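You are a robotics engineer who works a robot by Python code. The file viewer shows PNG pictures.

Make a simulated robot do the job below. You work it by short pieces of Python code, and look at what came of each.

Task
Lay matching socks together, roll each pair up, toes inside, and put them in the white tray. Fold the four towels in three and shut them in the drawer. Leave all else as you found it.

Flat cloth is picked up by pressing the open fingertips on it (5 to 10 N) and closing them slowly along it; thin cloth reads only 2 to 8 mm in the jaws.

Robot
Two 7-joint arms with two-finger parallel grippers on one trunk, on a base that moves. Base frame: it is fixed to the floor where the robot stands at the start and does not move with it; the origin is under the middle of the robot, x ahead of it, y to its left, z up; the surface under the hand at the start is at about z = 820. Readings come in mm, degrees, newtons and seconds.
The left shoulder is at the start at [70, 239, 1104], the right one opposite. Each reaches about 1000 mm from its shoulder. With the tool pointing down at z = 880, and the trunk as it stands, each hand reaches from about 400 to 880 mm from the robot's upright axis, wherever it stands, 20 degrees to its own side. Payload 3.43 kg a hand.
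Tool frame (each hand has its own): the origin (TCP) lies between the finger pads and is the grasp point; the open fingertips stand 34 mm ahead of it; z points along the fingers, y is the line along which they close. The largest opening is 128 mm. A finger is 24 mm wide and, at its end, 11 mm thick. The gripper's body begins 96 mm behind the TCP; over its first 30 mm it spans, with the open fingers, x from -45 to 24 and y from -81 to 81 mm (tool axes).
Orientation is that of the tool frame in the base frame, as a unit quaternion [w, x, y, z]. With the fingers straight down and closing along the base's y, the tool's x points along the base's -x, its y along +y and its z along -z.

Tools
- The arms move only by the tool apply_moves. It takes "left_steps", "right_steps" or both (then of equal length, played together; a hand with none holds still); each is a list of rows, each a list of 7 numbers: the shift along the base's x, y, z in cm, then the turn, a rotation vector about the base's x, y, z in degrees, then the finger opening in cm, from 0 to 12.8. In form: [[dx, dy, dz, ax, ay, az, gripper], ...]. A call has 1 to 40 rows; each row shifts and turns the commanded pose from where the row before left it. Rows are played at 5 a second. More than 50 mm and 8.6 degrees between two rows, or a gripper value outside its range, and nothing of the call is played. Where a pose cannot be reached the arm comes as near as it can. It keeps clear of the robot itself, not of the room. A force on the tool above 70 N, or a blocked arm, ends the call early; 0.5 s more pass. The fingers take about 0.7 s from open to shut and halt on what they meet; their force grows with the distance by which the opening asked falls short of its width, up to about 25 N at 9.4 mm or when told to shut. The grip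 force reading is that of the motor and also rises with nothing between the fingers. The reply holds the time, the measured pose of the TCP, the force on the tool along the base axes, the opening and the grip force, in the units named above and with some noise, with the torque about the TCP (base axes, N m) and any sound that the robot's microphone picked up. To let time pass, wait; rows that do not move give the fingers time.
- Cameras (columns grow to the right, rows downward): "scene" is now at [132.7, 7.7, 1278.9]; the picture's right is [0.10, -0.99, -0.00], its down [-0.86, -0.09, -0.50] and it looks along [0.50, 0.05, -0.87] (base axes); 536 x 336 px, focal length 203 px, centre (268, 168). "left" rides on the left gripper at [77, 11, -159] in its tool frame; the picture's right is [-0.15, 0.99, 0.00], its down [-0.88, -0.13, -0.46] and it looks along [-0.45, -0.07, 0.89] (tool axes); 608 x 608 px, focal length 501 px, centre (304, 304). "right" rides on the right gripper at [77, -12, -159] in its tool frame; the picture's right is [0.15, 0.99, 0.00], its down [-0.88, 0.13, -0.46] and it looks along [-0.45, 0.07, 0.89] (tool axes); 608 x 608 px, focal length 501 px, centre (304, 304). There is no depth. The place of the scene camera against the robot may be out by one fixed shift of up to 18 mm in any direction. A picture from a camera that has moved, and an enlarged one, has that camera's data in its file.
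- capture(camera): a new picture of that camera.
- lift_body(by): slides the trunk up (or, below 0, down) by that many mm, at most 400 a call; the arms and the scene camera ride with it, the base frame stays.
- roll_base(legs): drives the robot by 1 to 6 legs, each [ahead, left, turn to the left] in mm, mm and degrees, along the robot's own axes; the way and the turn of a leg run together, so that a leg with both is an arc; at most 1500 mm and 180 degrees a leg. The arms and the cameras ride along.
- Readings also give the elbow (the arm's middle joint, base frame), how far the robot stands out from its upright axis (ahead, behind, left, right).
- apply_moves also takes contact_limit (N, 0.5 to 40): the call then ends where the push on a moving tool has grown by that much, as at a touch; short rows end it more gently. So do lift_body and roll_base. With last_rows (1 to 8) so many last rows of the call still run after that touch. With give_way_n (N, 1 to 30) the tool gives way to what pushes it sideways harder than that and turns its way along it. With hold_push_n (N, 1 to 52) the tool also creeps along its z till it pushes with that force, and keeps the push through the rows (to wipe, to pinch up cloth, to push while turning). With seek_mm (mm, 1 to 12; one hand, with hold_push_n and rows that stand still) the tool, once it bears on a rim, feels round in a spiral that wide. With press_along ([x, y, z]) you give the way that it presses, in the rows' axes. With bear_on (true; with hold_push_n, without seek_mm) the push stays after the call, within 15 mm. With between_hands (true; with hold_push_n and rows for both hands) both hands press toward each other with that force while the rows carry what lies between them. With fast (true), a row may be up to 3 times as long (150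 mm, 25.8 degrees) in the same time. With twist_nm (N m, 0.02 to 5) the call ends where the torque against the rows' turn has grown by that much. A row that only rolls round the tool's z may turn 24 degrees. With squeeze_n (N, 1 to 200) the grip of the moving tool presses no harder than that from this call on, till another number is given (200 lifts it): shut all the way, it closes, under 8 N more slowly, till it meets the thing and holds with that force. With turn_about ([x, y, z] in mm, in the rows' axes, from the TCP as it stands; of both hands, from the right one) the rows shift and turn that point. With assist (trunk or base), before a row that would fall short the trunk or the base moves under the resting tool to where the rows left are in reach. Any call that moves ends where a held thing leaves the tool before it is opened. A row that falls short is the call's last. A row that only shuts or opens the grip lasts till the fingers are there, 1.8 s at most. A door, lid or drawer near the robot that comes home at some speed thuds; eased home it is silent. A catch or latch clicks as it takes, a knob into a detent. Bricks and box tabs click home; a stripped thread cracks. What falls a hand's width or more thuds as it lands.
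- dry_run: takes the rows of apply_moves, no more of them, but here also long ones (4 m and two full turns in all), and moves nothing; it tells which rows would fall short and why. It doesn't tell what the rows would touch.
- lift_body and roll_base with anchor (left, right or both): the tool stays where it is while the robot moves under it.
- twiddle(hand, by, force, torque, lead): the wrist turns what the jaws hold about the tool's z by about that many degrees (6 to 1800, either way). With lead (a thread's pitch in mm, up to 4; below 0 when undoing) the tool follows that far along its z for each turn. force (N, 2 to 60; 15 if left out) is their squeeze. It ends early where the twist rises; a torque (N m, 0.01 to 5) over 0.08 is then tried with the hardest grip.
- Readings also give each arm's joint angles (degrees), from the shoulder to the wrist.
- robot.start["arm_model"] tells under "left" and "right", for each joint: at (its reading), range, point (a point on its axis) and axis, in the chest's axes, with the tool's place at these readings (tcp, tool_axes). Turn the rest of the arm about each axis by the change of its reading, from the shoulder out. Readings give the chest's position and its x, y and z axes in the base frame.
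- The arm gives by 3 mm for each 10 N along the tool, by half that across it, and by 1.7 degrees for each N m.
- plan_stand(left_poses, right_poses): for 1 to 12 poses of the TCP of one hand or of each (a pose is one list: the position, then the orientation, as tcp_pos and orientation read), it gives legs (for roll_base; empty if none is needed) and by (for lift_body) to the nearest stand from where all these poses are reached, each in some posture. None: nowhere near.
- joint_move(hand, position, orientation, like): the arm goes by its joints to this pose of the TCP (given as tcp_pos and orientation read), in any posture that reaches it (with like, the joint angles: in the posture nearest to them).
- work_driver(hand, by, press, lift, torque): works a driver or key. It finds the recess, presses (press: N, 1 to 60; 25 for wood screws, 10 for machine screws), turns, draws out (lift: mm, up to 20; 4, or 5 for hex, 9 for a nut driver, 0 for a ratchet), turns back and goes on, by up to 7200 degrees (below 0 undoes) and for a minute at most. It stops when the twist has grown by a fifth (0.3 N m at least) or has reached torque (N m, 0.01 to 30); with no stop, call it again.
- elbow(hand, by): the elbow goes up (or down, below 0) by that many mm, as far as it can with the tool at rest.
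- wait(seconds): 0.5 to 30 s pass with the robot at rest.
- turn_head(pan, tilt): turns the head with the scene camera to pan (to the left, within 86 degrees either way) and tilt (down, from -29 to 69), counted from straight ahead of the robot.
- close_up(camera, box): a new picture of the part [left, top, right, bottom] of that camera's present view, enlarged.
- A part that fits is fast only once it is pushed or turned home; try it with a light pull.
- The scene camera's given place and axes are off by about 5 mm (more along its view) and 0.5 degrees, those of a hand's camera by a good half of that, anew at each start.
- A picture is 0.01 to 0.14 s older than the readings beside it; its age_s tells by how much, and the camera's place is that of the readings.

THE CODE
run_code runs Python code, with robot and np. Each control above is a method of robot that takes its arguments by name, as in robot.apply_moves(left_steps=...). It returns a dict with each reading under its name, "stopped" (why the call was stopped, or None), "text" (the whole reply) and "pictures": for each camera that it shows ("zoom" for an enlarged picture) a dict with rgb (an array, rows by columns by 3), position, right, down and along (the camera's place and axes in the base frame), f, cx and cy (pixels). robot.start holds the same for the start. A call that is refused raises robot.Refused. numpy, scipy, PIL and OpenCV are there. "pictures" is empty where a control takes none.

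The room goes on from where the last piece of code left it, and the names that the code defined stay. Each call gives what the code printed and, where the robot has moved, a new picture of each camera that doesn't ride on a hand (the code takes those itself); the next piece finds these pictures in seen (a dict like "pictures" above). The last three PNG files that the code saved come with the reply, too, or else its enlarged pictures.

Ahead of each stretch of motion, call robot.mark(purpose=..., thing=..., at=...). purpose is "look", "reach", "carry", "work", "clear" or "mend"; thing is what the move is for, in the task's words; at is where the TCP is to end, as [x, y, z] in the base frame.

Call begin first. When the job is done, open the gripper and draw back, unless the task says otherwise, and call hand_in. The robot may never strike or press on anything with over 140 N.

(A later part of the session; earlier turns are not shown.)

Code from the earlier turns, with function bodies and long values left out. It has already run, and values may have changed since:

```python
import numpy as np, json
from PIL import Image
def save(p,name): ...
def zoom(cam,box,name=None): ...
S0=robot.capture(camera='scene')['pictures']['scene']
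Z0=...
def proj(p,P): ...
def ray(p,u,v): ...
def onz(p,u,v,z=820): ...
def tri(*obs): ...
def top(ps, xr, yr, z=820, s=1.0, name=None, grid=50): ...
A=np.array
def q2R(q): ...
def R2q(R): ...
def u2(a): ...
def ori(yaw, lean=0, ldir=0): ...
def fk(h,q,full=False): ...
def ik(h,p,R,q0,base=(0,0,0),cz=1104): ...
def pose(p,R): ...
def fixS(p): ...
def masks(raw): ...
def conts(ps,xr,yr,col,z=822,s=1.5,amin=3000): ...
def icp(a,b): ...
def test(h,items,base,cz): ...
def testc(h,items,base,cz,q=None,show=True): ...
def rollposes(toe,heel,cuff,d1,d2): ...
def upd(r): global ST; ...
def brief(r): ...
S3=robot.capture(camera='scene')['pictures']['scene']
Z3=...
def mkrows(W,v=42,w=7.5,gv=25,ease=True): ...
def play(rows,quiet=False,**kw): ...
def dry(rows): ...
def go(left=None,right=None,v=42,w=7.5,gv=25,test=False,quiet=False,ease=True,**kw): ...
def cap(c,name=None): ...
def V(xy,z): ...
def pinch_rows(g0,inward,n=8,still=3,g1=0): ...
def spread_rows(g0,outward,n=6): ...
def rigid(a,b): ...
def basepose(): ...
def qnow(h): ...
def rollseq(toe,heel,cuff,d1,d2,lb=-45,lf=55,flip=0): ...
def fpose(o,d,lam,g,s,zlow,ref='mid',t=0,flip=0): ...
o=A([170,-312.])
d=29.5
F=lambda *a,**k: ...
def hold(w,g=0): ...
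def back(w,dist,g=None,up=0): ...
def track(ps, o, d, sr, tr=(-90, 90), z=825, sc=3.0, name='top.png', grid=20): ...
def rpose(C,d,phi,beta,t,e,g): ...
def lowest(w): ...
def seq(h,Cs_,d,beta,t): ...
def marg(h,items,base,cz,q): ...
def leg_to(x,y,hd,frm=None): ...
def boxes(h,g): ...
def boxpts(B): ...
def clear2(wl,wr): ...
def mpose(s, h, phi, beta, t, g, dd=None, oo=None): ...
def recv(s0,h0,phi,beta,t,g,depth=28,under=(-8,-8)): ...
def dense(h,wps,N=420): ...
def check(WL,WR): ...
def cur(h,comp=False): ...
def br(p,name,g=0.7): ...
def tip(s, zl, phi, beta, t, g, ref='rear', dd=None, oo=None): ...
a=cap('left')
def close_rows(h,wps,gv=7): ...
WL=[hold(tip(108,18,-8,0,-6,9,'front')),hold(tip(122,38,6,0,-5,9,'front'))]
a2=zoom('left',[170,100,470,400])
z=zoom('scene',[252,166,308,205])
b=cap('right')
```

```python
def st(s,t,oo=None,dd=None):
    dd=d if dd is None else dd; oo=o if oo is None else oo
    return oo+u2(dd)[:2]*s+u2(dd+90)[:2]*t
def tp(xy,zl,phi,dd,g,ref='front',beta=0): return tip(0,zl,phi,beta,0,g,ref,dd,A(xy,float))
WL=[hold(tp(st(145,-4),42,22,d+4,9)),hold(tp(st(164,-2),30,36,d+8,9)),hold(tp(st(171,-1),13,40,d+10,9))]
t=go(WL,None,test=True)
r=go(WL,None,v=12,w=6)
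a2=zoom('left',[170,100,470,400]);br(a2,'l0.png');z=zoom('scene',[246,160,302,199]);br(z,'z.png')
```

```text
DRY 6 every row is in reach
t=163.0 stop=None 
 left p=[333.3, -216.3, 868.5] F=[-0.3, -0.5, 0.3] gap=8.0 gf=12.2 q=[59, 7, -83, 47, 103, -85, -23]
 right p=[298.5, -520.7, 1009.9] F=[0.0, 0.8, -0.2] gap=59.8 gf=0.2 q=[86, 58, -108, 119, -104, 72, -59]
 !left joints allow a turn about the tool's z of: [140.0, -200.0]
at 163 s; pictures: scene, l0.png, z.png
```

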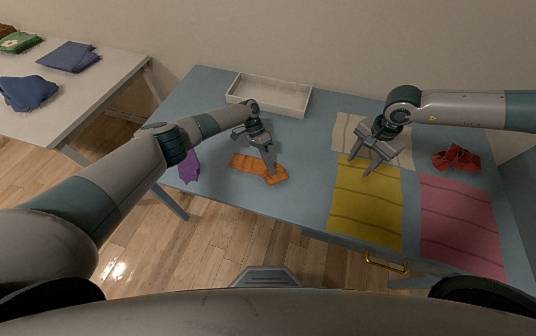

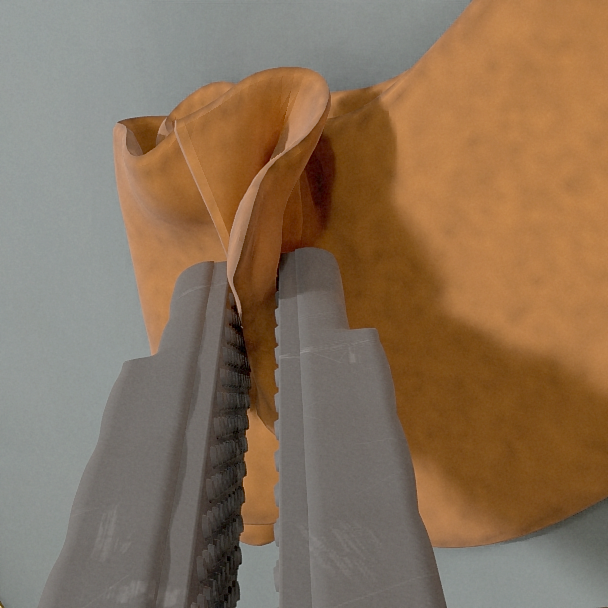

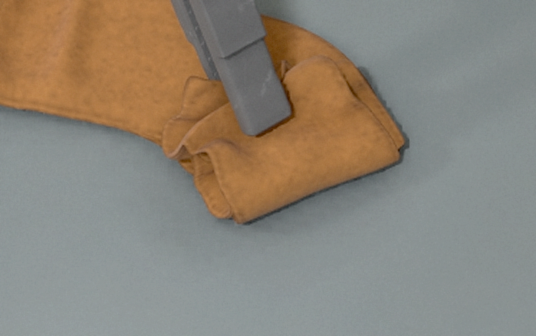

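```python
dd=d+10;pr_=st(164,-2)
WL=[tp(pr_,11,24,dd,28,'rear'),tp(pr_,9,10,dd,54,'rear'),tp(pr_+u2(dd)[:2]*2,30,4,dd,56,'rear'),tp(pr_-u2(dd)[:2]*25,42,-10,dd,58,'rear')]
r=go(WL,None,v=14,w=6,gv=12)
a=cap('left');a2=zoom('left',[150,80,490,420]);br(a2,'l1.png');z=zoom('scene',[240,156,302,199]);br(z,'z.png')
track([a],o,d,(80,340),(-80,140),z=832)
```

```text
t=165.7 stop=None 
 left p=[312.6, -234.1, 902.9] F=[0.2, -0.6, 0.2] gap=57.4 gf=0.1 q=[71, 8, -104, 92, 61, -80, 34]
 right p=[298.5, -520.6, 1009.9] F=[0.2, 0.8, -0.1] gap=59.8 gf=0.2 q=[86, 57, -108, 119, -103, 72, -59]
 !left joints allow a turn about the tool's z of: [210.0, -190.0]
at 166 s; pictures: scene, l1.png, z.png, top.png
```

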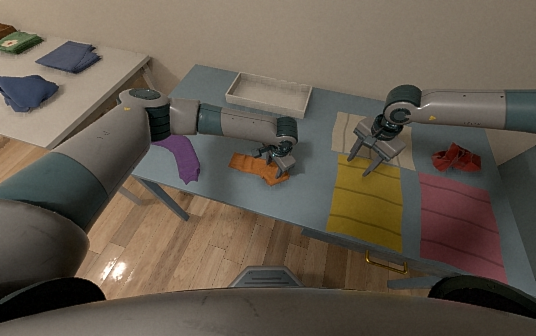

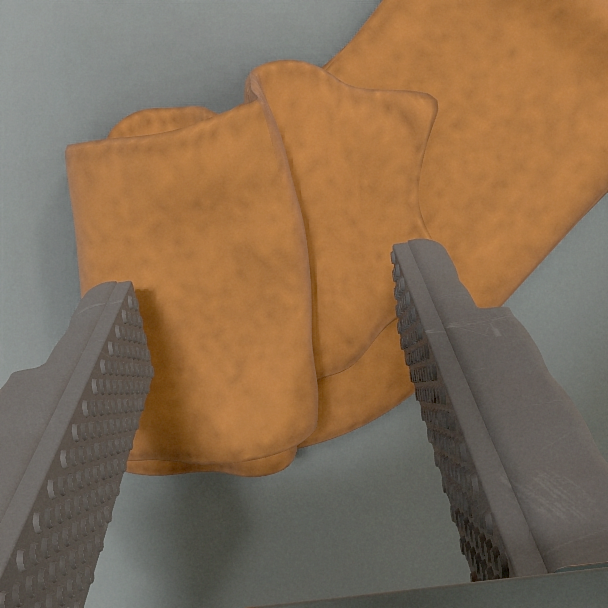

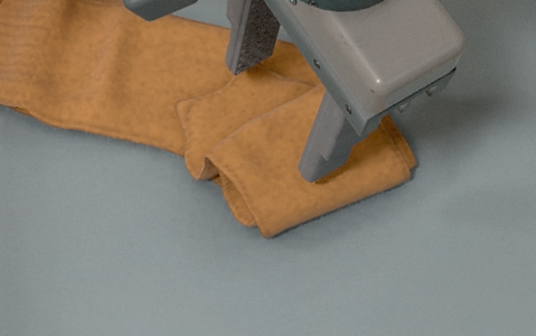

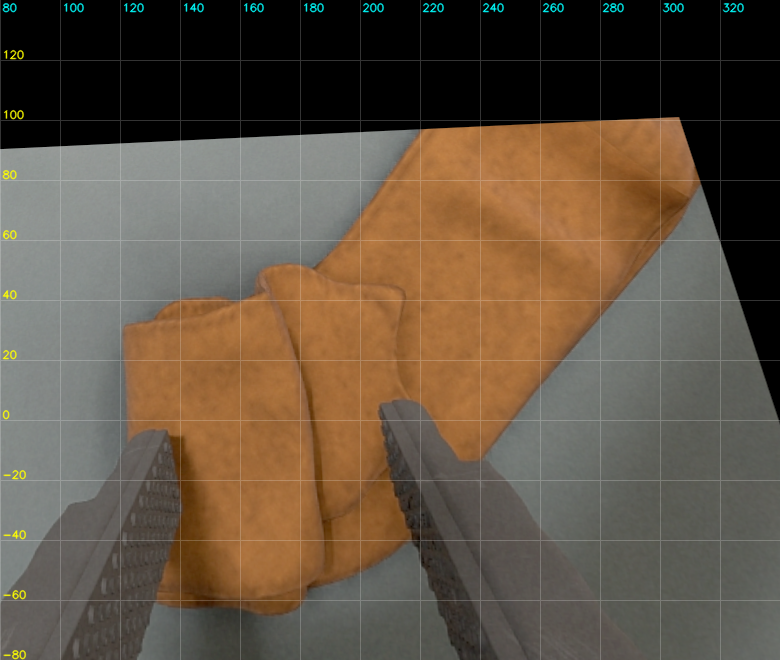

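```python
dd=d+6;P=st(157,-9);u=u2(dd)[:2]
r=go([tp(P-u*43,20,-20,dd,48,'rear'),tp(P-u*42,1.0,-20,dd,46,'rear')],None,v=14,w=6,quiet=True)
a2=zoom('left',[170,100,470,400]);br(a2,'l0.png')
r=play(close_rows('left',[tp(P-u*26,1.0,-21,dd,29,'rear'),tp(P-u*12,1.5,-20,dd,13,'rear')]),hold_push_n=5)
a2=zoom('left',[170,100,470,400]);br(a2,'l1.png')
WL=[hold(tp(P-u*2,22,-8,dd+3,12)),hold(tp(st(172,-2),44,6,dd+12,12))]
r=go(WL,None,v=12,w=6)
z=zoom('scene',[240,156,302,199]);br(z,'z.png')
```

```text
t=169.3 stop=None 
 left p=[296.7, -253.1, 861.5] F=[-1.1, -0.9, 5.9] gap=8.0 gf=22.7 q=[68, 2, -111, 90, 49, -82, 39]
 right p=[298.2, -520.6, 1009.9] F=[-0.1, 0.7, -0.3] gap=59.8 gf=0.0 q=[86, 57, -108, 118, -103, 72, -59]
 !left joints allow a turn about the tool's z of: [230.0, -190.0]
t=171.2 stop=None 
 left p=[318.6, -230.9, 900.6] F=[-0.4, -0.1, -0.8] gap=7.7 gf=21.2 q=[67, 12, -96, 85, 74, -75, 26]
 right p=[298.5, -520.7, 1009.9] F=[0.2, 0.9, -0.4] gap=59.8 gf=0.0 q=[86, 58, -108, 119, -103, 72, -59]
 !left joints allow a turn about the tool's z of: [200.0, -190.0]
at 171 s; pictures: scene, l0.png, l1.png, z.png
```

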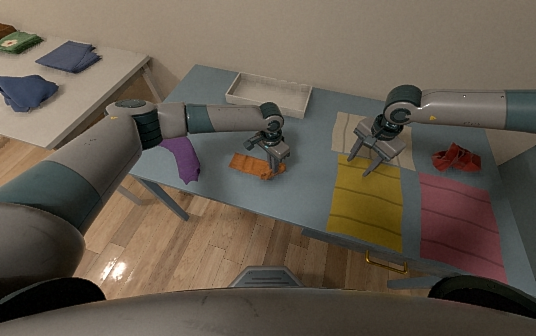

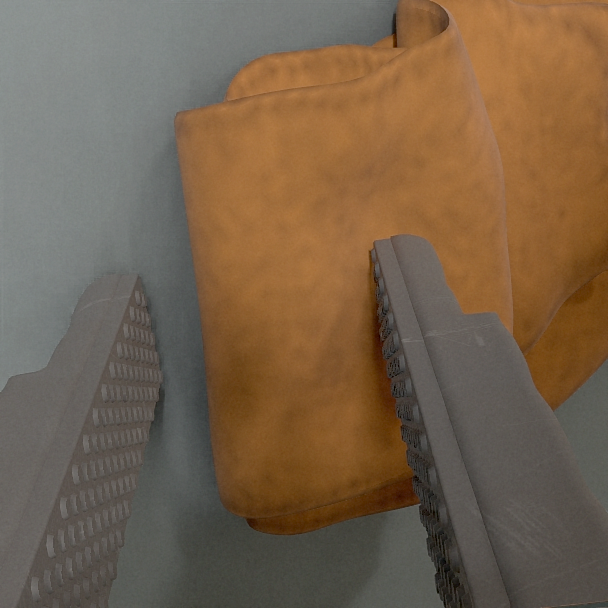

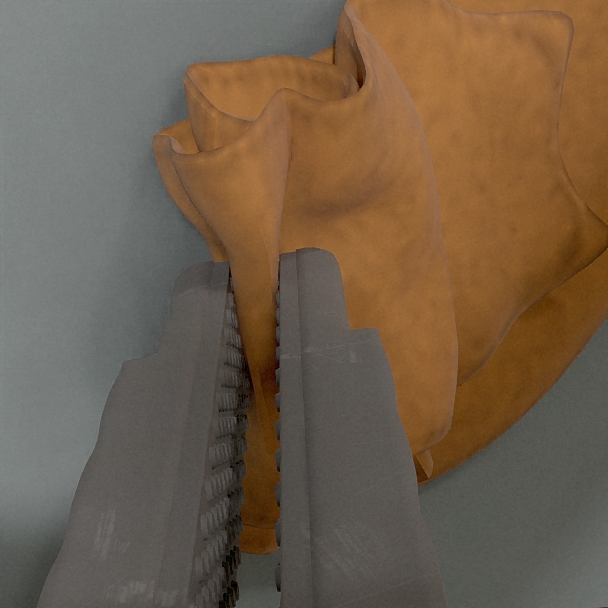

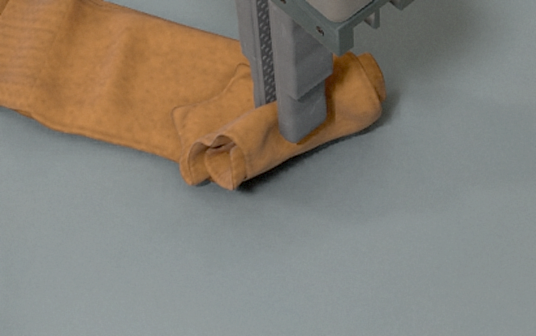

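```python
WL=[hold(tp(st(197,9),48,20,d+30,12)),hold(tp(st(217,21),36,34,d+40,12)),hold(tp(st(224,27),20,40,d+44,12))]
t=go(WL,None,test=True)
r=go(WL,None,v=12,w=6,quiet=True)
z=zoom('scene',[230,150,296,196]);br(z,'z0.png')
dd=d+44;u=u2(dd)[:2];pr_=st(224,27)-u*9
WL=[tp(pr_,17,24,dd,30,'rear'),tp(pr_,14,10,dd,54,'rear'),tp(pr_+u*2,36,4,dd,56,'rear'),tp(pr_-u*25,50,-10,dd,58,'rear')]
r=go(WL,None,v=14,w=6,gv=12)
a=cap('left');z=zoom('scene',[224,148,296,196]);br(z,'z.png')
o2=st(237,51);d2=81.5
track([a],o2,d2,(-120,140),(-90,90),z=836)
```

```text
DRY 7 every row is in reach
t=176.2 stop=None 
 left p=[348.5, -188.7, 910.7] F=[0.1, 0.3, -0.1] gap=57.4 gf=0.1 q=[71, 10, -100, 84, 66, -83, 56]
 right p=[298.6, -520.5, 1009.9] F=[0.2, 0.6, -0.1] gap=59.8 gf=0.1 q=[86, 57, -108, 119, -103, 72, -59]
 !left joints allow a turn about the tool's z of: [230.0, -160.0]
at 176 s; pictures: scene, z0.png, z.png, top.png
```

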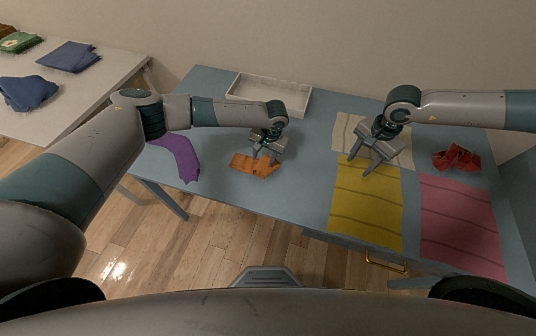

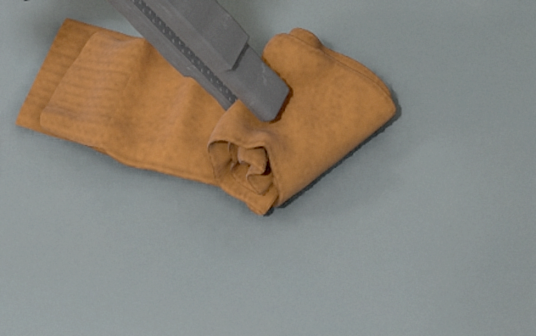

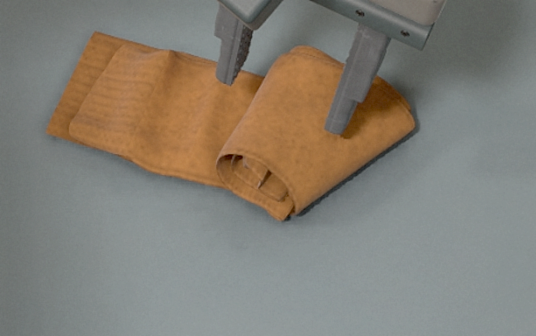

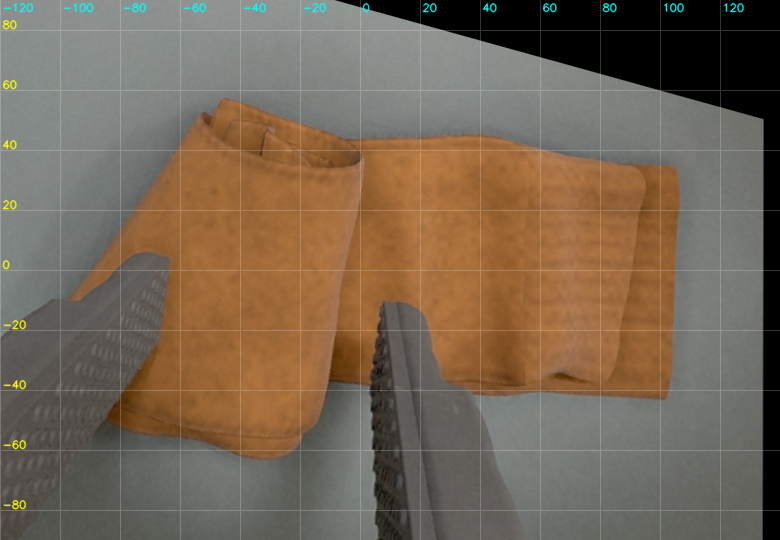

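```python
def s2(s,t): return st(s,t,o2,d2)
dd=d2-12;P=s2(-37,-8);u=u2(dd)[:2]
robot.mark(purpose='work',thing='orange socks',at=tp(s2(32,-4),22,40,d2,12)[0].round().tolist())
WL=[tp(P-u*68,26,-14,dd,70,'rear'),tp(P-u*68,1.0,-15,dd,70,'rear')]
t=go(WL,None,test=True)
r=go(WL,None,v=16,w=6,quiet=True)
a2=zoom('left',[130,60,510,440]);br(a2,'l0.png')
r=play(close_rows('left',[tp(P-u*40,1.0,-21,dd,43,'rear'),tp(P-u*14,2,-22,dd,15,'rear')],gv=8),hold_push_n=5)
a2=zoom('left',[130,60,510,440]);br(a2,'l1.png')
WL=[hold(tp(P-u*2,24,-8,dd+2,12)),hold(tp(s2(-22,-7),46,6,dd+6,12))]
r=go(WL,None,v=12,w=6)
z=zoom('scene',[224,148,296,196]);br(z,'z.png')
```

```text
DRY 3 every row is in reach
t=180.1 stop=None 
 left p=[346.2, -209.6, 866.4] F=[0.0, -2.7, 4.7] gap=11.2 gf=24.9 q=[68, 1, -108, 76, 59, -86, 57]
 right p=[298.4, -520.4, 1009.9] F=[0.2, 0.9, -0.4] gap=59.8 gf=0.1 q=[86, 57, -108, 119, -103, 72, -59]
 !left joints allow a turn about the tool's z of: [230.0, -160.0]
t=182.1 stop=None 
 left p=[354.0, -175.8, 902.1] F=[-0.2, -0.1, -0.4] gap=10.8 gf=24.3 q=[67, 18, -93, 83, 73, -74, 46]
 right p=[298.5, -520.5, 1010.0] F=[0.0, 0.8, -0.3] gap=59.8 gf=0.2 q=[86, 58, -108, 119, -103, 72, -59]
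 !left joints allow a turn about the tool's z of: [220.0, -130.0]
at 182 s; pictures: scene, l0.png, l1.png, z.png
```

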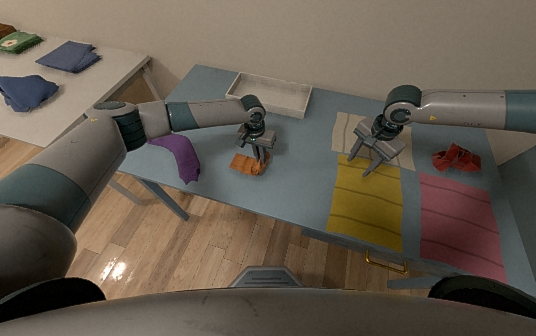

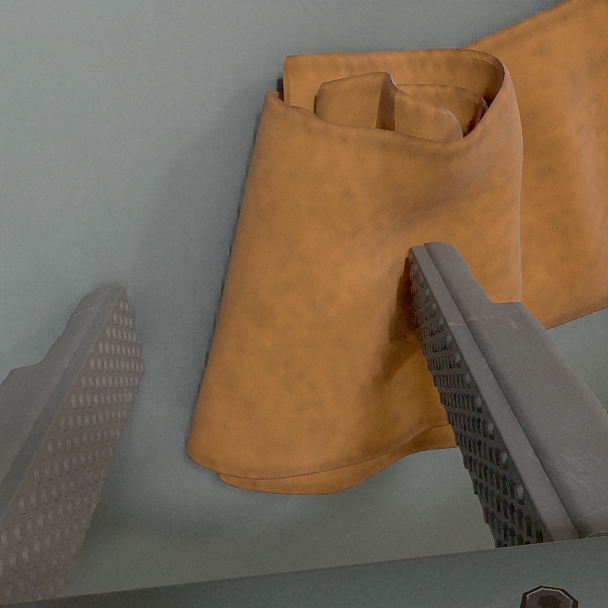

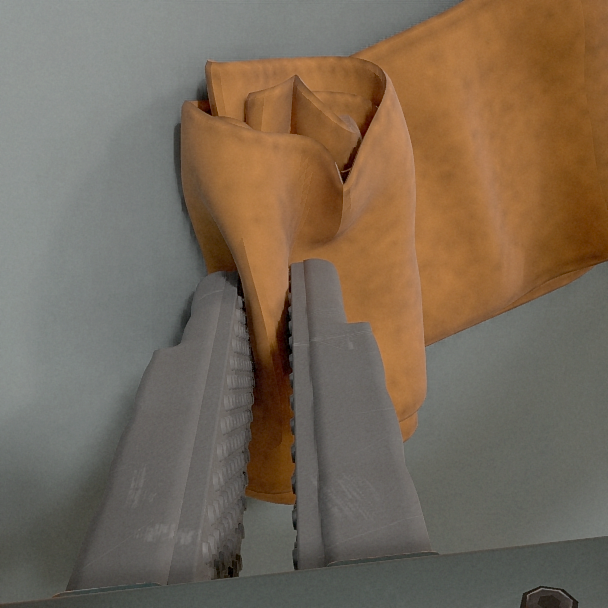

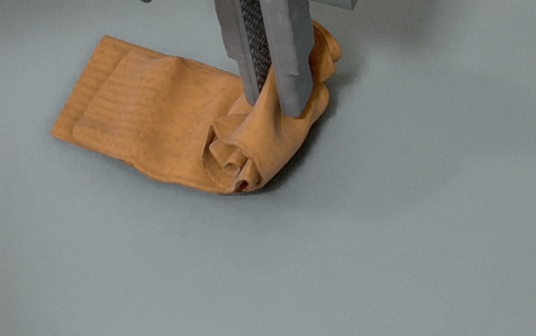

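```python
WL=[hold(tp(s2(2,-5),50,22,d2-2,12)),hold(tp(s2(22,-3),38,38,d2+1,12)),hold(tp(s2(28,-2),22,45,d2+2,12))]
t=go(WL,None,test=True)
r=go(WL,None,v=12,w=6,quiet=True)
z=zoom('scene',[220,144,286,190]);br(z,'z0.png')
dd=d2+2;u=u2(dd)[:2];pr_=s2(28,-2)-u*9
WL=[tp(pr_,19,28,dd,32,'rear'),tp(pr_,17,12,dd,56,'rear'),tp(pr_+u*2,40,4,dd,58,'rear'),tp(pr_-u*22,54,-10,dd,60,'rear')]
r=go(WL,None,v=14,w=6,gv=12)
a=cap('left');z=zoom('scene',[220,144,286,190]);br(z,'z.png')
track([a],o2,d2,(-80,160),(-90,90),z=838)
```

```text
DRY 7 every row is in reach
t=187.4 stop=None 
 left p=[356.2, -131.4, 915.0] F=[0.3, -0.6, 0.2] gap=58.4 gf=0.0 q=[71, 16, -99, 85, 67, -84, 61]
 right p=[298.5, -520.0, 1010.1] F=[-0.3, 1.0, -0.3] gap=59.8 gf=0.1 q=[86, 57, -108, 119, -104, 72, -59]
 !left joints allow a turn about the tool's z of: [230.0, -140.0]
at 187 s; pictures: scene, z0.png, z.png, top.png
```

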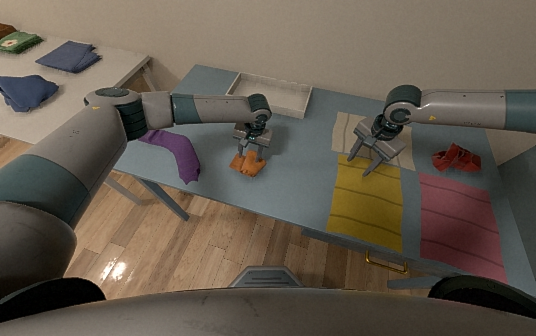

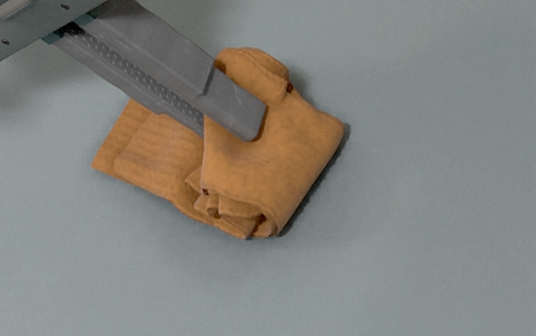

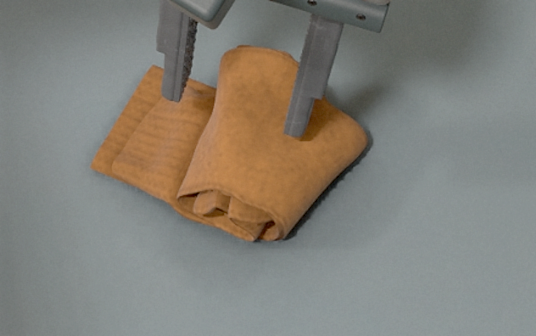

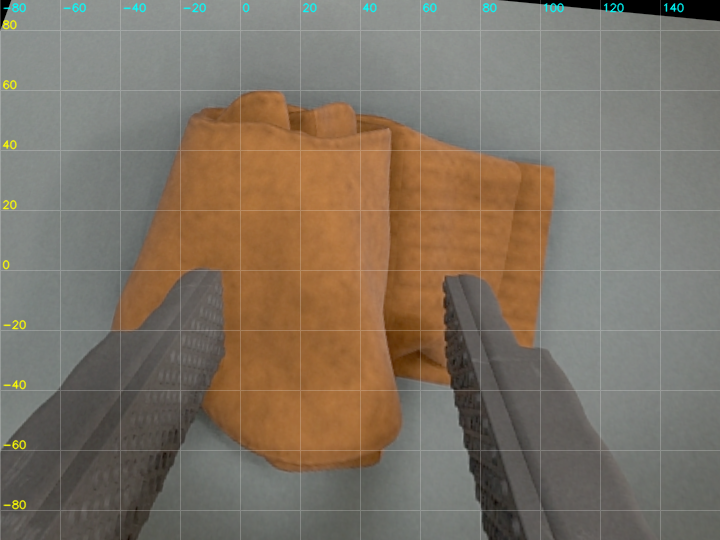

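```python
dd=d2-8;P=s2(14,-5);u=u2(dd)[:2]
WL=[tp(P-u*62,30,-15,dd,66,'rear'),tp(P-u*62,1.0,-18,dd,66,'rear')]
t=go(WL,None,test=True)
r=go(WL,None,v=16,w=6,quiet=True)
r=play(close_rows('left',[tp(P-u*38,1.0,-24,dd,42,'rear'),tp(P-u*15,2,-24,dd,16,'rear')],gv=8),hold_push_n=5)
a2=zoom('left',[130,60,510,440]);br(a2,'l1.png')
WL=[hold(tp(P+u*2,26,-8,dd+2,12)),hold(tp(s2(34,-4),48,8,dd+5,12))]
r=go(WL,None,v=12,w=6)
z=zoom('scene',[220,144,286,190]);br(z,'z.png')
```

```text
DRY 4 every row is in reach
t=191.9 stop=None 
 left p=[351.7, -160.7, 866.2] F=[-0.3, -2.6, 4.7] gap=14.7 gf=24.1 q=[69, 5, -108, 77, 58, -88, 59]
 right p=[298.4, -520.5, 1009.9] F=[-0.5, 0.7, -0.3] gap=59.8 gf=0.0 q=[85, 57, -108, 118, -104, 72, -59]
 !left joints allow a turn about the tool's z of: [230.0, -160.0]
t=193.8 stop=None 
 left p=[359.5, -119.5, 905.0] F=[-0.1, -0.1, -0.7] gap=12.9 gf=19.5 q=[66, 24, -91, 84, 75, -71, 43]
 right p=[298.5, -520.3, 1010.1] F=[-0.1, 0.6, -0.4] gap=59.8 gf=0.1 q=[85, 57, -108, 119, -104, 72, -59]
 !left joints allow a turn about the tool's z of: [210.0, -130.0]
at 194 s; pictures: scene, l1.png, z.png
```

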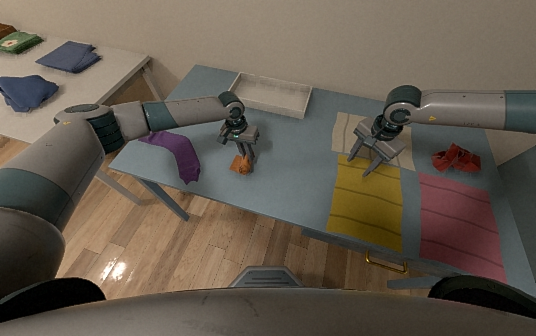

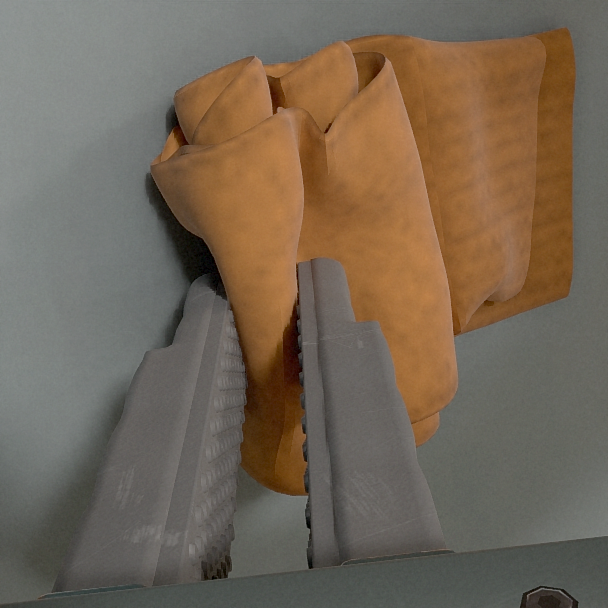

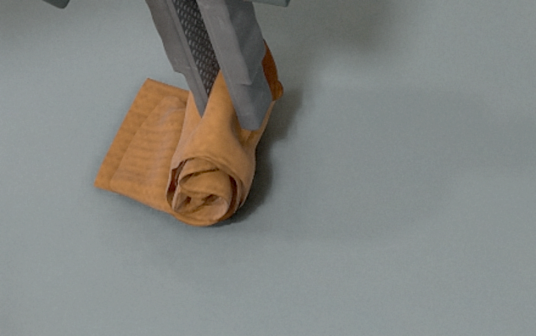

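```python
WL=[hold(tp(s2(58,-4),50,24,d2-3,12)),hold(tp(s2(78,-4),36,40,d2-3,12)),hold(tp(s2(84,-4),20,48,d2-3,12))]
t=go(WL,None,test=True)
r=go(WL,None,v=12,w=6,quiet=True)
z=zoom('scene',[212,138,272,184]);br(z,'z0.png')
dd=d2-3;u=u2(dd)[:2];pr_=s2(84,-4)-u*9
WL=[tp(pr_,18,30,dd,34,'rear'),tp(pr_,18,14,dd,60,'rear'),tp(pr_+u*2,42,4,dd,64,'rear'),tp(pr_-u*30,56,0,dd,90,'rear')]
r=go(WL,None,v=14,w=6,gv=12)
a=cap('left');z=zoom('scene',[212,138,272,184]);br(z,'z.png')
track([a],o2,d2,(-40,200),(-90,90),z=838)
```

```text
DRY 7 every row is in reach
t=199.3 stop=None 
 left p=[369.2, -62.8, 910.8] F=[0.4, 0.0, -0.1] gap=89.6 gf=0.1 q=[70, 27, -95, 85, 73, -74, 43]
 right p=[298.5, -520.3, 1009.9] F=[-0.2, 0.2, 0.1] gap=59.8 gf=0.0 q=[86, 58, -108, 119, -104, 72, -59]
 !left joints allow a turn about the tool's z of: [210.0, -180.0]
at 199 s; pictures: scene, z0.png, z.png, top.png
```

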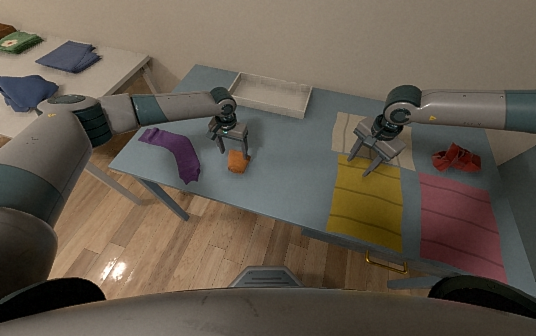

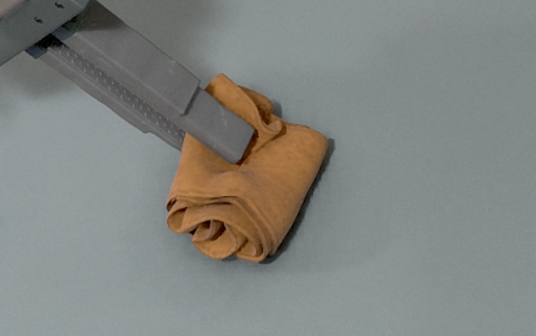

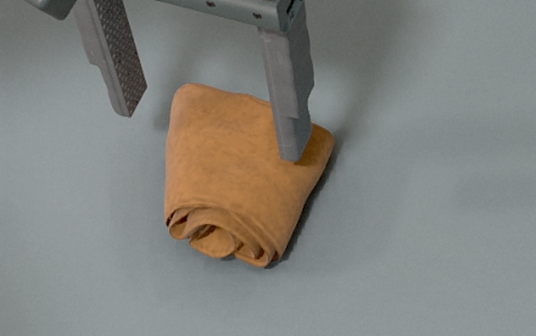

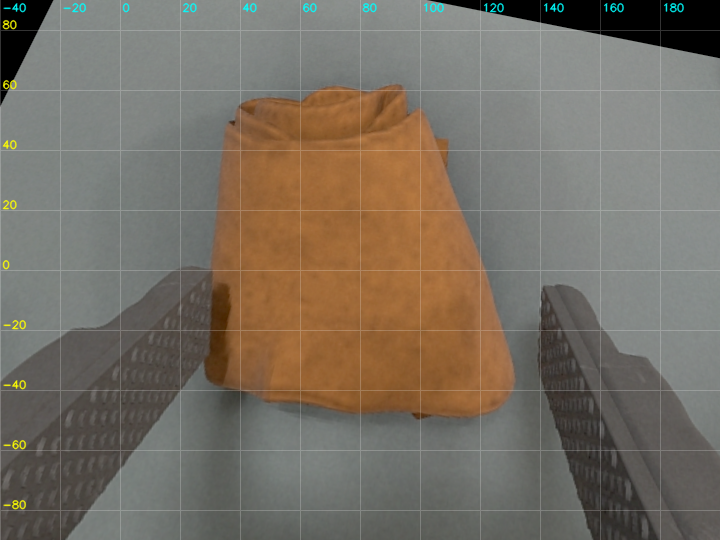

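```python
ORG=s2(76,4);print('orange roll',ORG)
for bb in [(-100,60,-5),(-120,80,-5),(-100,40,-10),(-130,100,0)]:
    m=marg('left',rollseq((275,108),(445,200),(462,380),29,85,-25,48),bb,1388,qnow('left'))
    m2=marg('right',[(V(ORG,860),ori(-10))],bb,1388,qnow('right'))
    print(bb,m[:3],m2[:3])
# tray rim corners from two scene views
f0,f3=fixS(S0),fixS(S3)
ta=zoom('scene',[215,60,325,129],'a.png')
Image.fromarray(np.vstack([Z0[0]['rgb'][:230],Z0[1]['rgb'][:230]])).save('b.png');save(Z3[2],'c.png')
```

```text
orange roll [358.43815016 -75.1510325 ]
(-100, 60, -5) (0, 275, 3) (0, 475, 31)
(-120, 80, -5) (0, 297, 3) (0, 498, 32)
(-100, 40, -10) (0, 273, 3) (0, 472, 32)
(-130, 100, 0) (11, 308, 3) (0, 508, 31)
at 199 s; pictures: a.png, b.png, c.png
```

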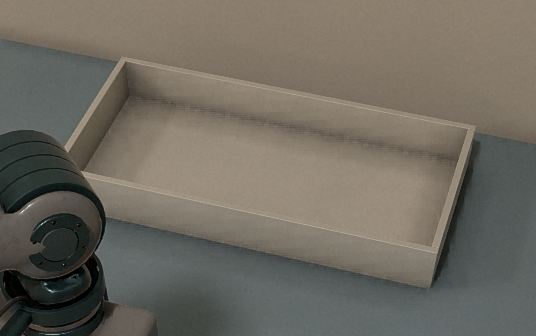

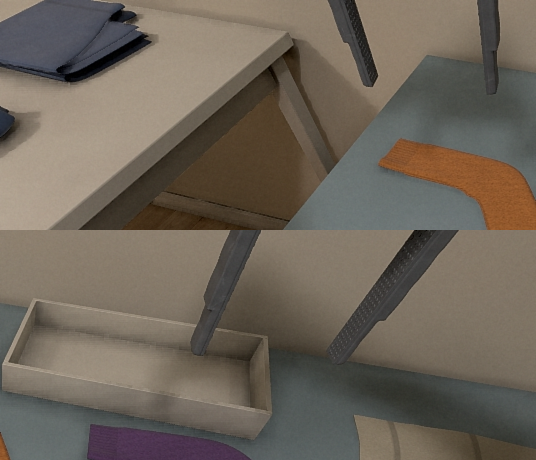

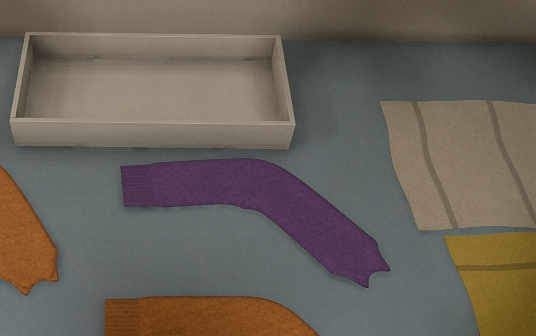

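```python
zt=fixS(Z3[2])
for uv in [(16,146),(289,149)]: print('bottom',onz(zt,*uv,z=821).round())
for zz_ in (870,880):
    print(zz_,[onz(zt,*uv,z=zz_).round()[:2] for uv in [(10,119),(295,123),(25,32),(280,35)]])
o=A([266,100.]);d=29.
robot.mark(purpose='reach',thing='purple socks',at=tip(-8,1,-6,0,0,50)[0].round().tolist())
r=upd(robot.roll_base(legs=[leg_to(-120,70,-6)]));print(basepose())
WL=[(A([370,135,925.]),ori(-40),64),tip(-8,40,-6,0,0,50)]
t=go(WL,None,test=True)
if 'every row' in t: r=go(WL,None,v=36)
a=cap('left');br(a,'l1.png');z=zoom('scene',[140,165,260,250]);br(z,'z.png')
track([a,fixS(z)],o,d,(-40,280),(-70,110),z=825,sc=2.6)
```

```text
bottom [739.  63. 821.]
bottom [ 662. -347.  821.]
870 [array([745.,  63.]), array([ 665., -347.]), array([946.,  27.]), array([ 867., -384.])]
880 [array([733.,  61.]), array([ 655., -342.]), array([932.,  26.]), array([ 854., -378.])]
(-122.8, 62.5, -5.7)
DRY 8 every row is in reach
t=204.4 stop=None 
 left p=[276.8, 105.8, 898.6] F=[0.1, -0.1, -0.2] gap=51.8 gf=0.0 q=[66, 25, -109, 124, 51, -84, 51]
 right p=[345.0, -299.3, 1010.0] F=[-0.1, 0.3, -0.5] gap=59.8 gf=0.0 q=[86, 57, -108, 118, -103, 72, -59]
 !left joints allow a turn about the tool's z of: [250.0, -150.0]
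at 204 s; pictures: scene, l1.png, z.png, top.png
```

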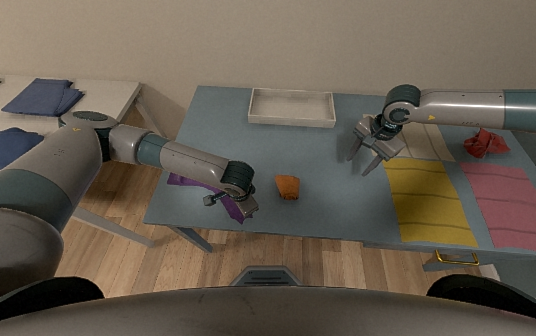

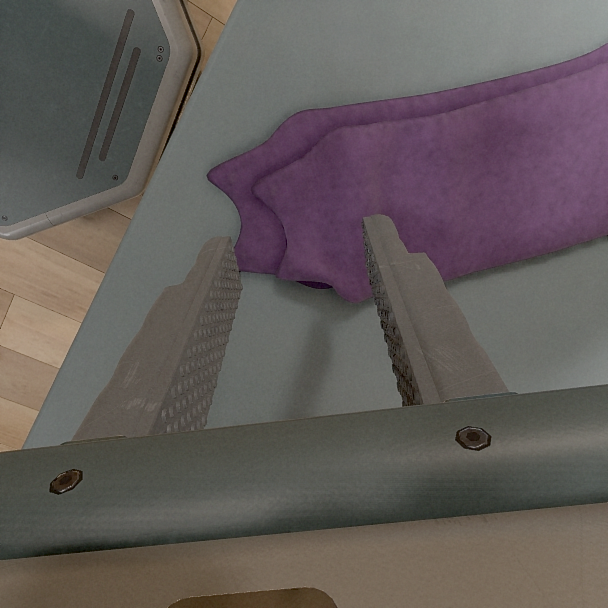

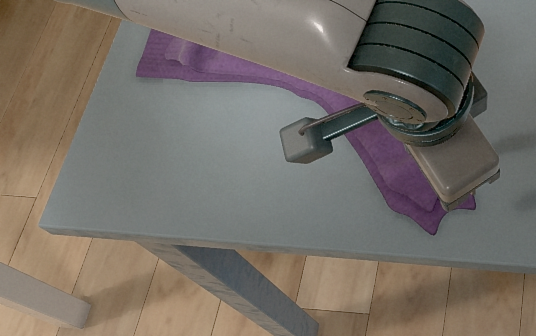

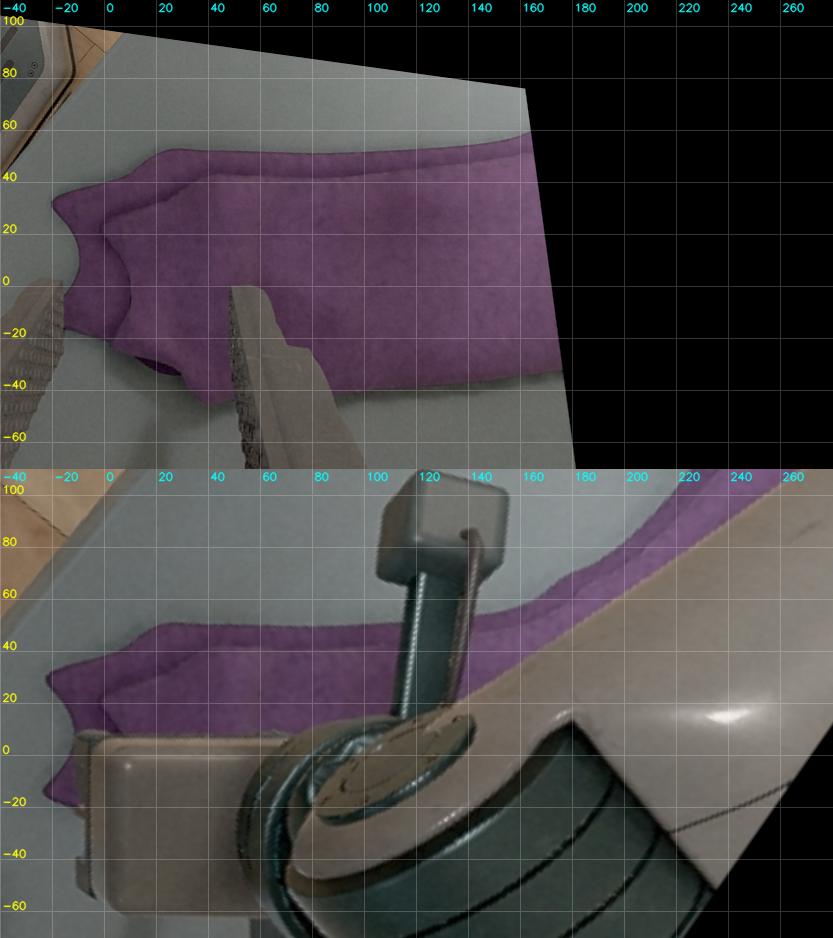

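```python
dd=d;P=st(37,4);u=u2(dd)[:2]
robot.mark(purpose='work',thing='purple socks',at=tp(st(82,4),10,30,d,7)[0].round().tolist())
r=go([tp(P-u*53,14,-6,dd,53,'rear'),tp(P-u*53,0.5,-5,dd,53,'rear')],None,v=16,w=6,quiet=True)
r=play(close_rows('left',[tp(P-u*30,0.5,-8,dd,30,'rear'),tp(P-u*8,0.8,-12,dd,8,'rear')],gv=7),hold_push_n=5)
a2=zoom('left',[170,100,470,400]);br(a2,'l0.png')
WL=[hold(tp(st(35,4),16,-4,dd,7)),hold(tp(st(54,4),31,12,dd,7)),hold(tp(st(75,4),24,26,dd,7)),hold(tp(st(83,4),10,30,dd,7))]
t=go(WL,None,test=True)
r=go(WL,None,v=12,w=6)
a2=zoom('left',[170,100,470,400]);br(a2,'l1.png');z=zoom('scene',[205,180,275,230]);br(z,'z.png')
```

```text
t=208.1 stop=None 
 left p=[286.1, 116.2, 856.6] F=[-0.7, -1.0, 4.1] gap=5.2 gf=17.8 q=[62, 24, -112, 120, 42, -86, 52]
 right p=[344.8, -299.6, 1009.9] F=[-0.2, 0.6, -0.6] gap=59.8 gf=0.1 q=[86, 57, -108, 118, -103, 72, -59]
 !left joints allow a turn about the tool's z of: [250.0, -210.0]
DRY 7 every row is in reach
t=210.7 stop=None 
 left p=[349.3, 150.8, 867.1] F=[-0.2, -0.2, 0.5] gap=4.9 gf=17.4 q=[62, 36, -98, 93, 97, -67, -4]
 right p=[345.0, -299.2, 1010.0] F=[-0.1, 0.6, -0.7] gap=59.8 gf=0.2 q=[86, 57, -108, 119, -103, 72, -59]
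 !left joints allow a turn about the tool's z of: [160.0, -180.0]
at 211 s; pictures: scene, l0.png, l1.png, z.png
```

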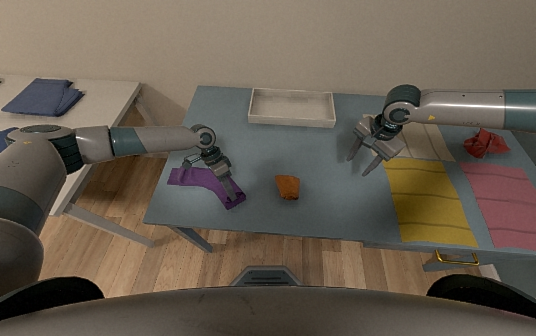

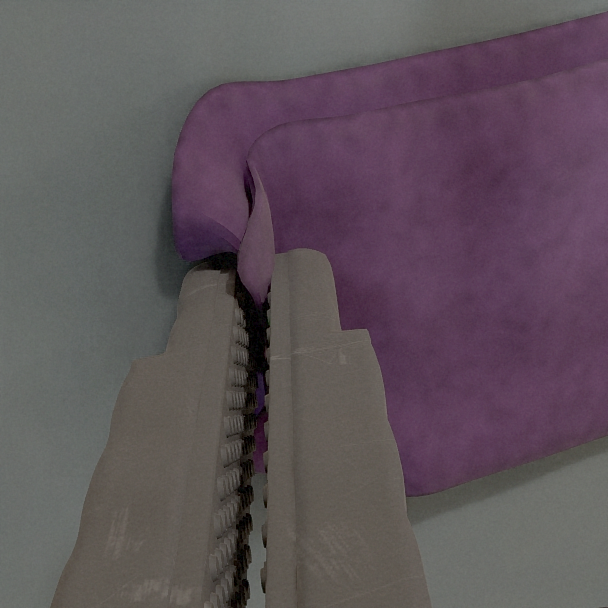

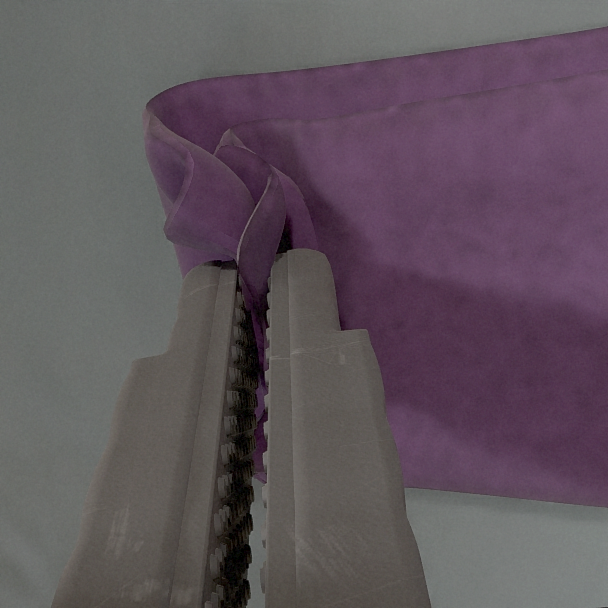

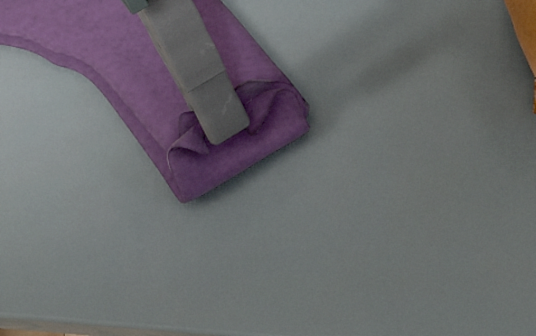

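```python
pr_=st(79,4)
WL=[tp(pr_,8,16,dd,26,'rear'),tp(pr_,7,8,dd,48,'rear')]
r=go(WL,None,v=12,w=6,gv=12,quiet=True)
a2=zoom('left',[170,100,470,400]);br(a2,'l0.png')
WL=[tp(pr_+u*3,24,4,dd,48,'rear'),tp(pr_-u*22,32,-10,dd,48,'rear')]
r=go(WL,None,v=14,w=6,gv=12)
a=cap('left');z=zoom('scene',[205,180,275,230]);br(z,'z.png')
track([a],o,d,(0,260),(-70,110),z=829)
```

```text
t=214.6 stop=None 
 left p=[329.6, 139.9, 892.7] F=[0.0, -0.4, 0.0] gap=47.6 gf=0.0 q=[68, 29, -110, 120, 49, -82, 46]
 right p=[344.9, -299.5, 1009.9] F=[0.1, 0.5, -0.5] gap=59.8 gf=0.0 q=[86, 57, -108, 118, -103, 72, -59]
 !left joints allow a turn about the tool's z of: [240.0, -170.0]
at 215 s; pictures: scene, l0.png, z.png, top.png
```

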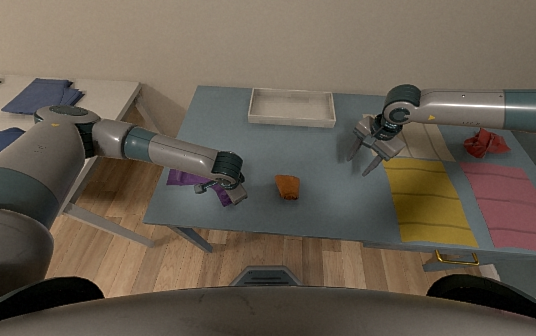

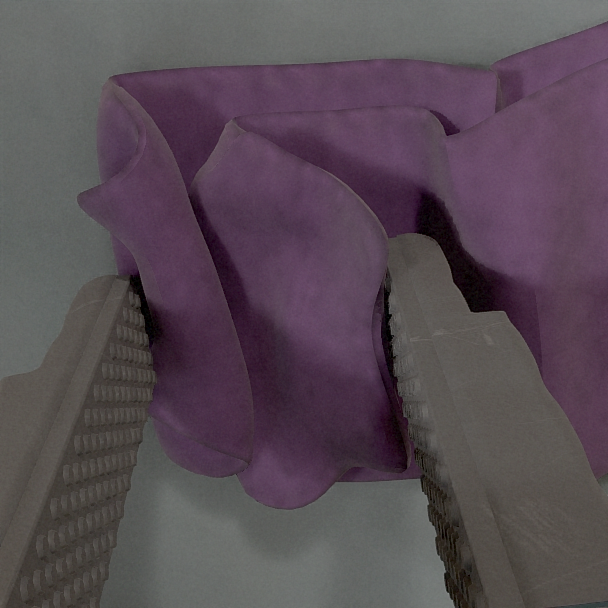

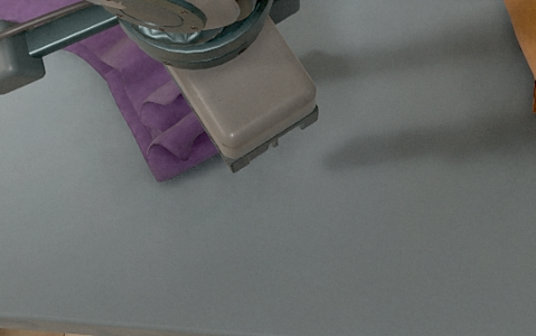

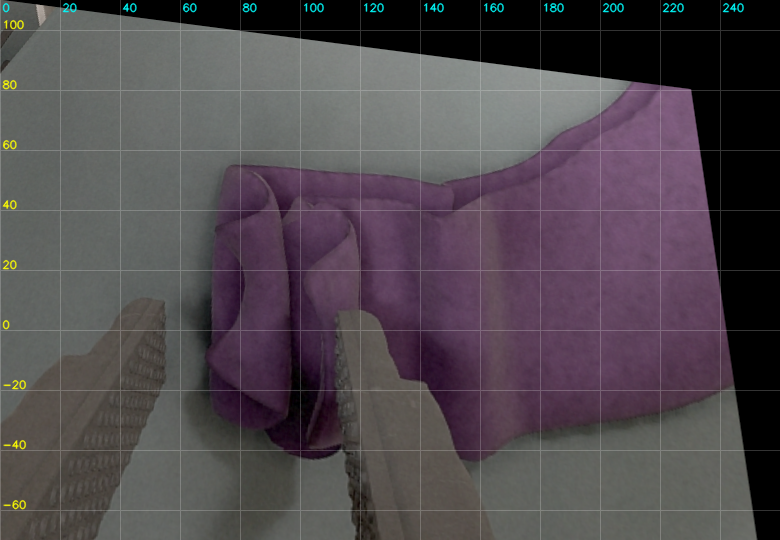

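```python
P=st(104,6)
r=go([tp(P-u*42,14,-14,dd,44,'rear'),tp(P-u*42,0.8,-12,dd,43,'rear')],None,v=14,w=6,quiet=True)
a2=zoom('left',[170,100,470,400]);br(a2,'l0.png')
r=play(close_rows('left',[tp(P-u*25,0.8,-15,dd,26,'rear'),tp(P-u*10,1.2,-16,dd,11,'rear')],gv=7),hold_push_n=5)
a2=zoom('left',[170,100,470,400]);br(a2,'l1.png')
WL=[hold(tp(st(88,6),16,-8,dd,9)),hold(tp(st(100,6),36,6,dd,9))]
r=go(WL,None,v=12,w=6)
a=cap('left');br(a,'l2.png')
```

```text
t=218.5 stop=None 
 left p=[342.2, 148.6, 858.5] F=[-1.0, -1.1, 3.8] gap=5.2 gf=24.8 q=[65, 28, -113, 116, 41, -83, 47]
 right p=[344.9, -299.5, 1009.9] F=[-0.1, 0.7, -0.8] gap=59.8 gf=0.0 q=[86, 57, -108, 118, -103, 72, -59]
 !left joints allow a turn about the tool's z of: [240.0, -220.0]
t=220.5 stop=None 
 left p=[349.6, 153.5, 891.9] F=[-0.2, 0.0, -0.4] gap=4.9 gf=24.6 q=[69, 36, -106, 112, 67, -69, 27]
 right p=[344.9, -299.1, 1010.1] F=[-0.2, 0.8, -0.7] gap=59.8 gf=0.1 q=[86, 57, -108, 119, -103, 72, -59]
 !left joints allow a turn about the tool's z of: [210.0, -180.0]
at 220 s; pictures: scene, l0.png, l1.png, l2.png
```

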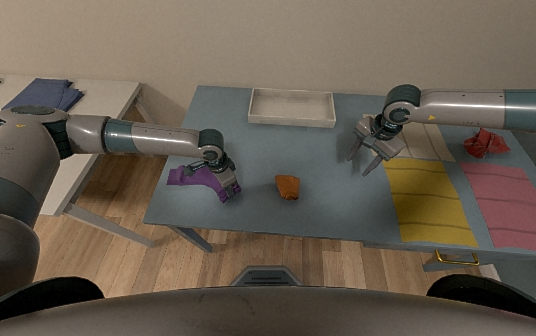

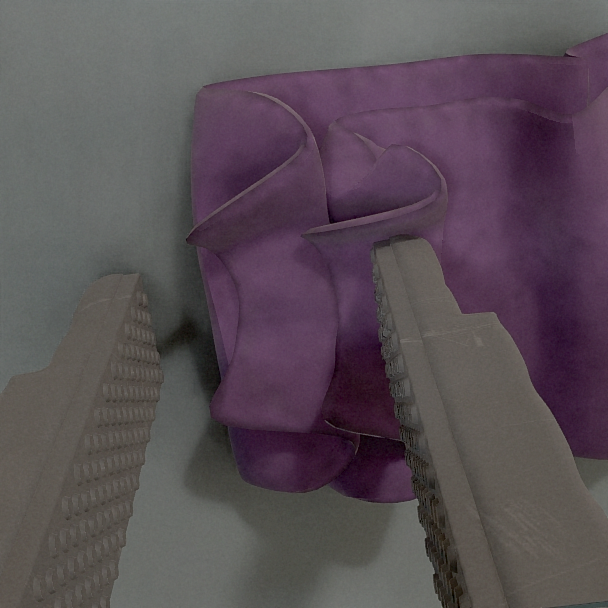

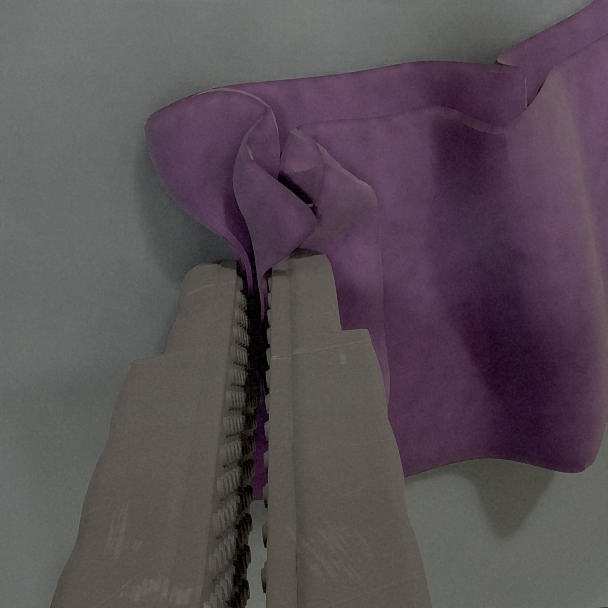

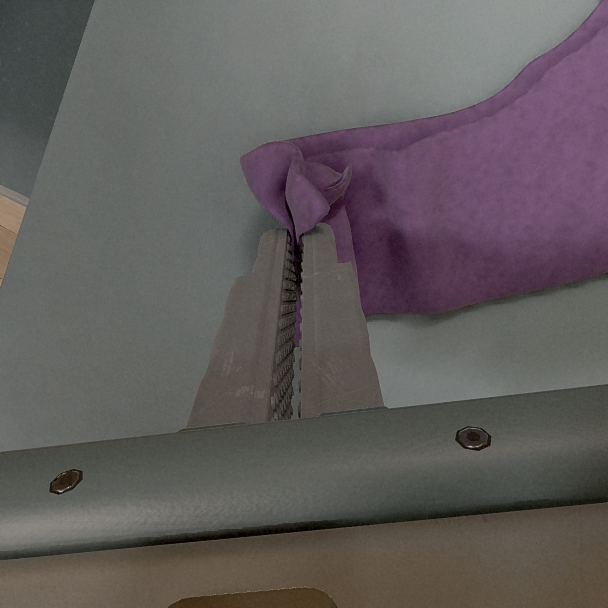

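```python
z=zoom('scene',[208,180,252,210]);br(z,'z.png',.6);a2=zoom('left',[200,110,420,330]);br(a2,'l1.png',.6)
```

```text
at 225 s; pictures: z.png, l1.png
```

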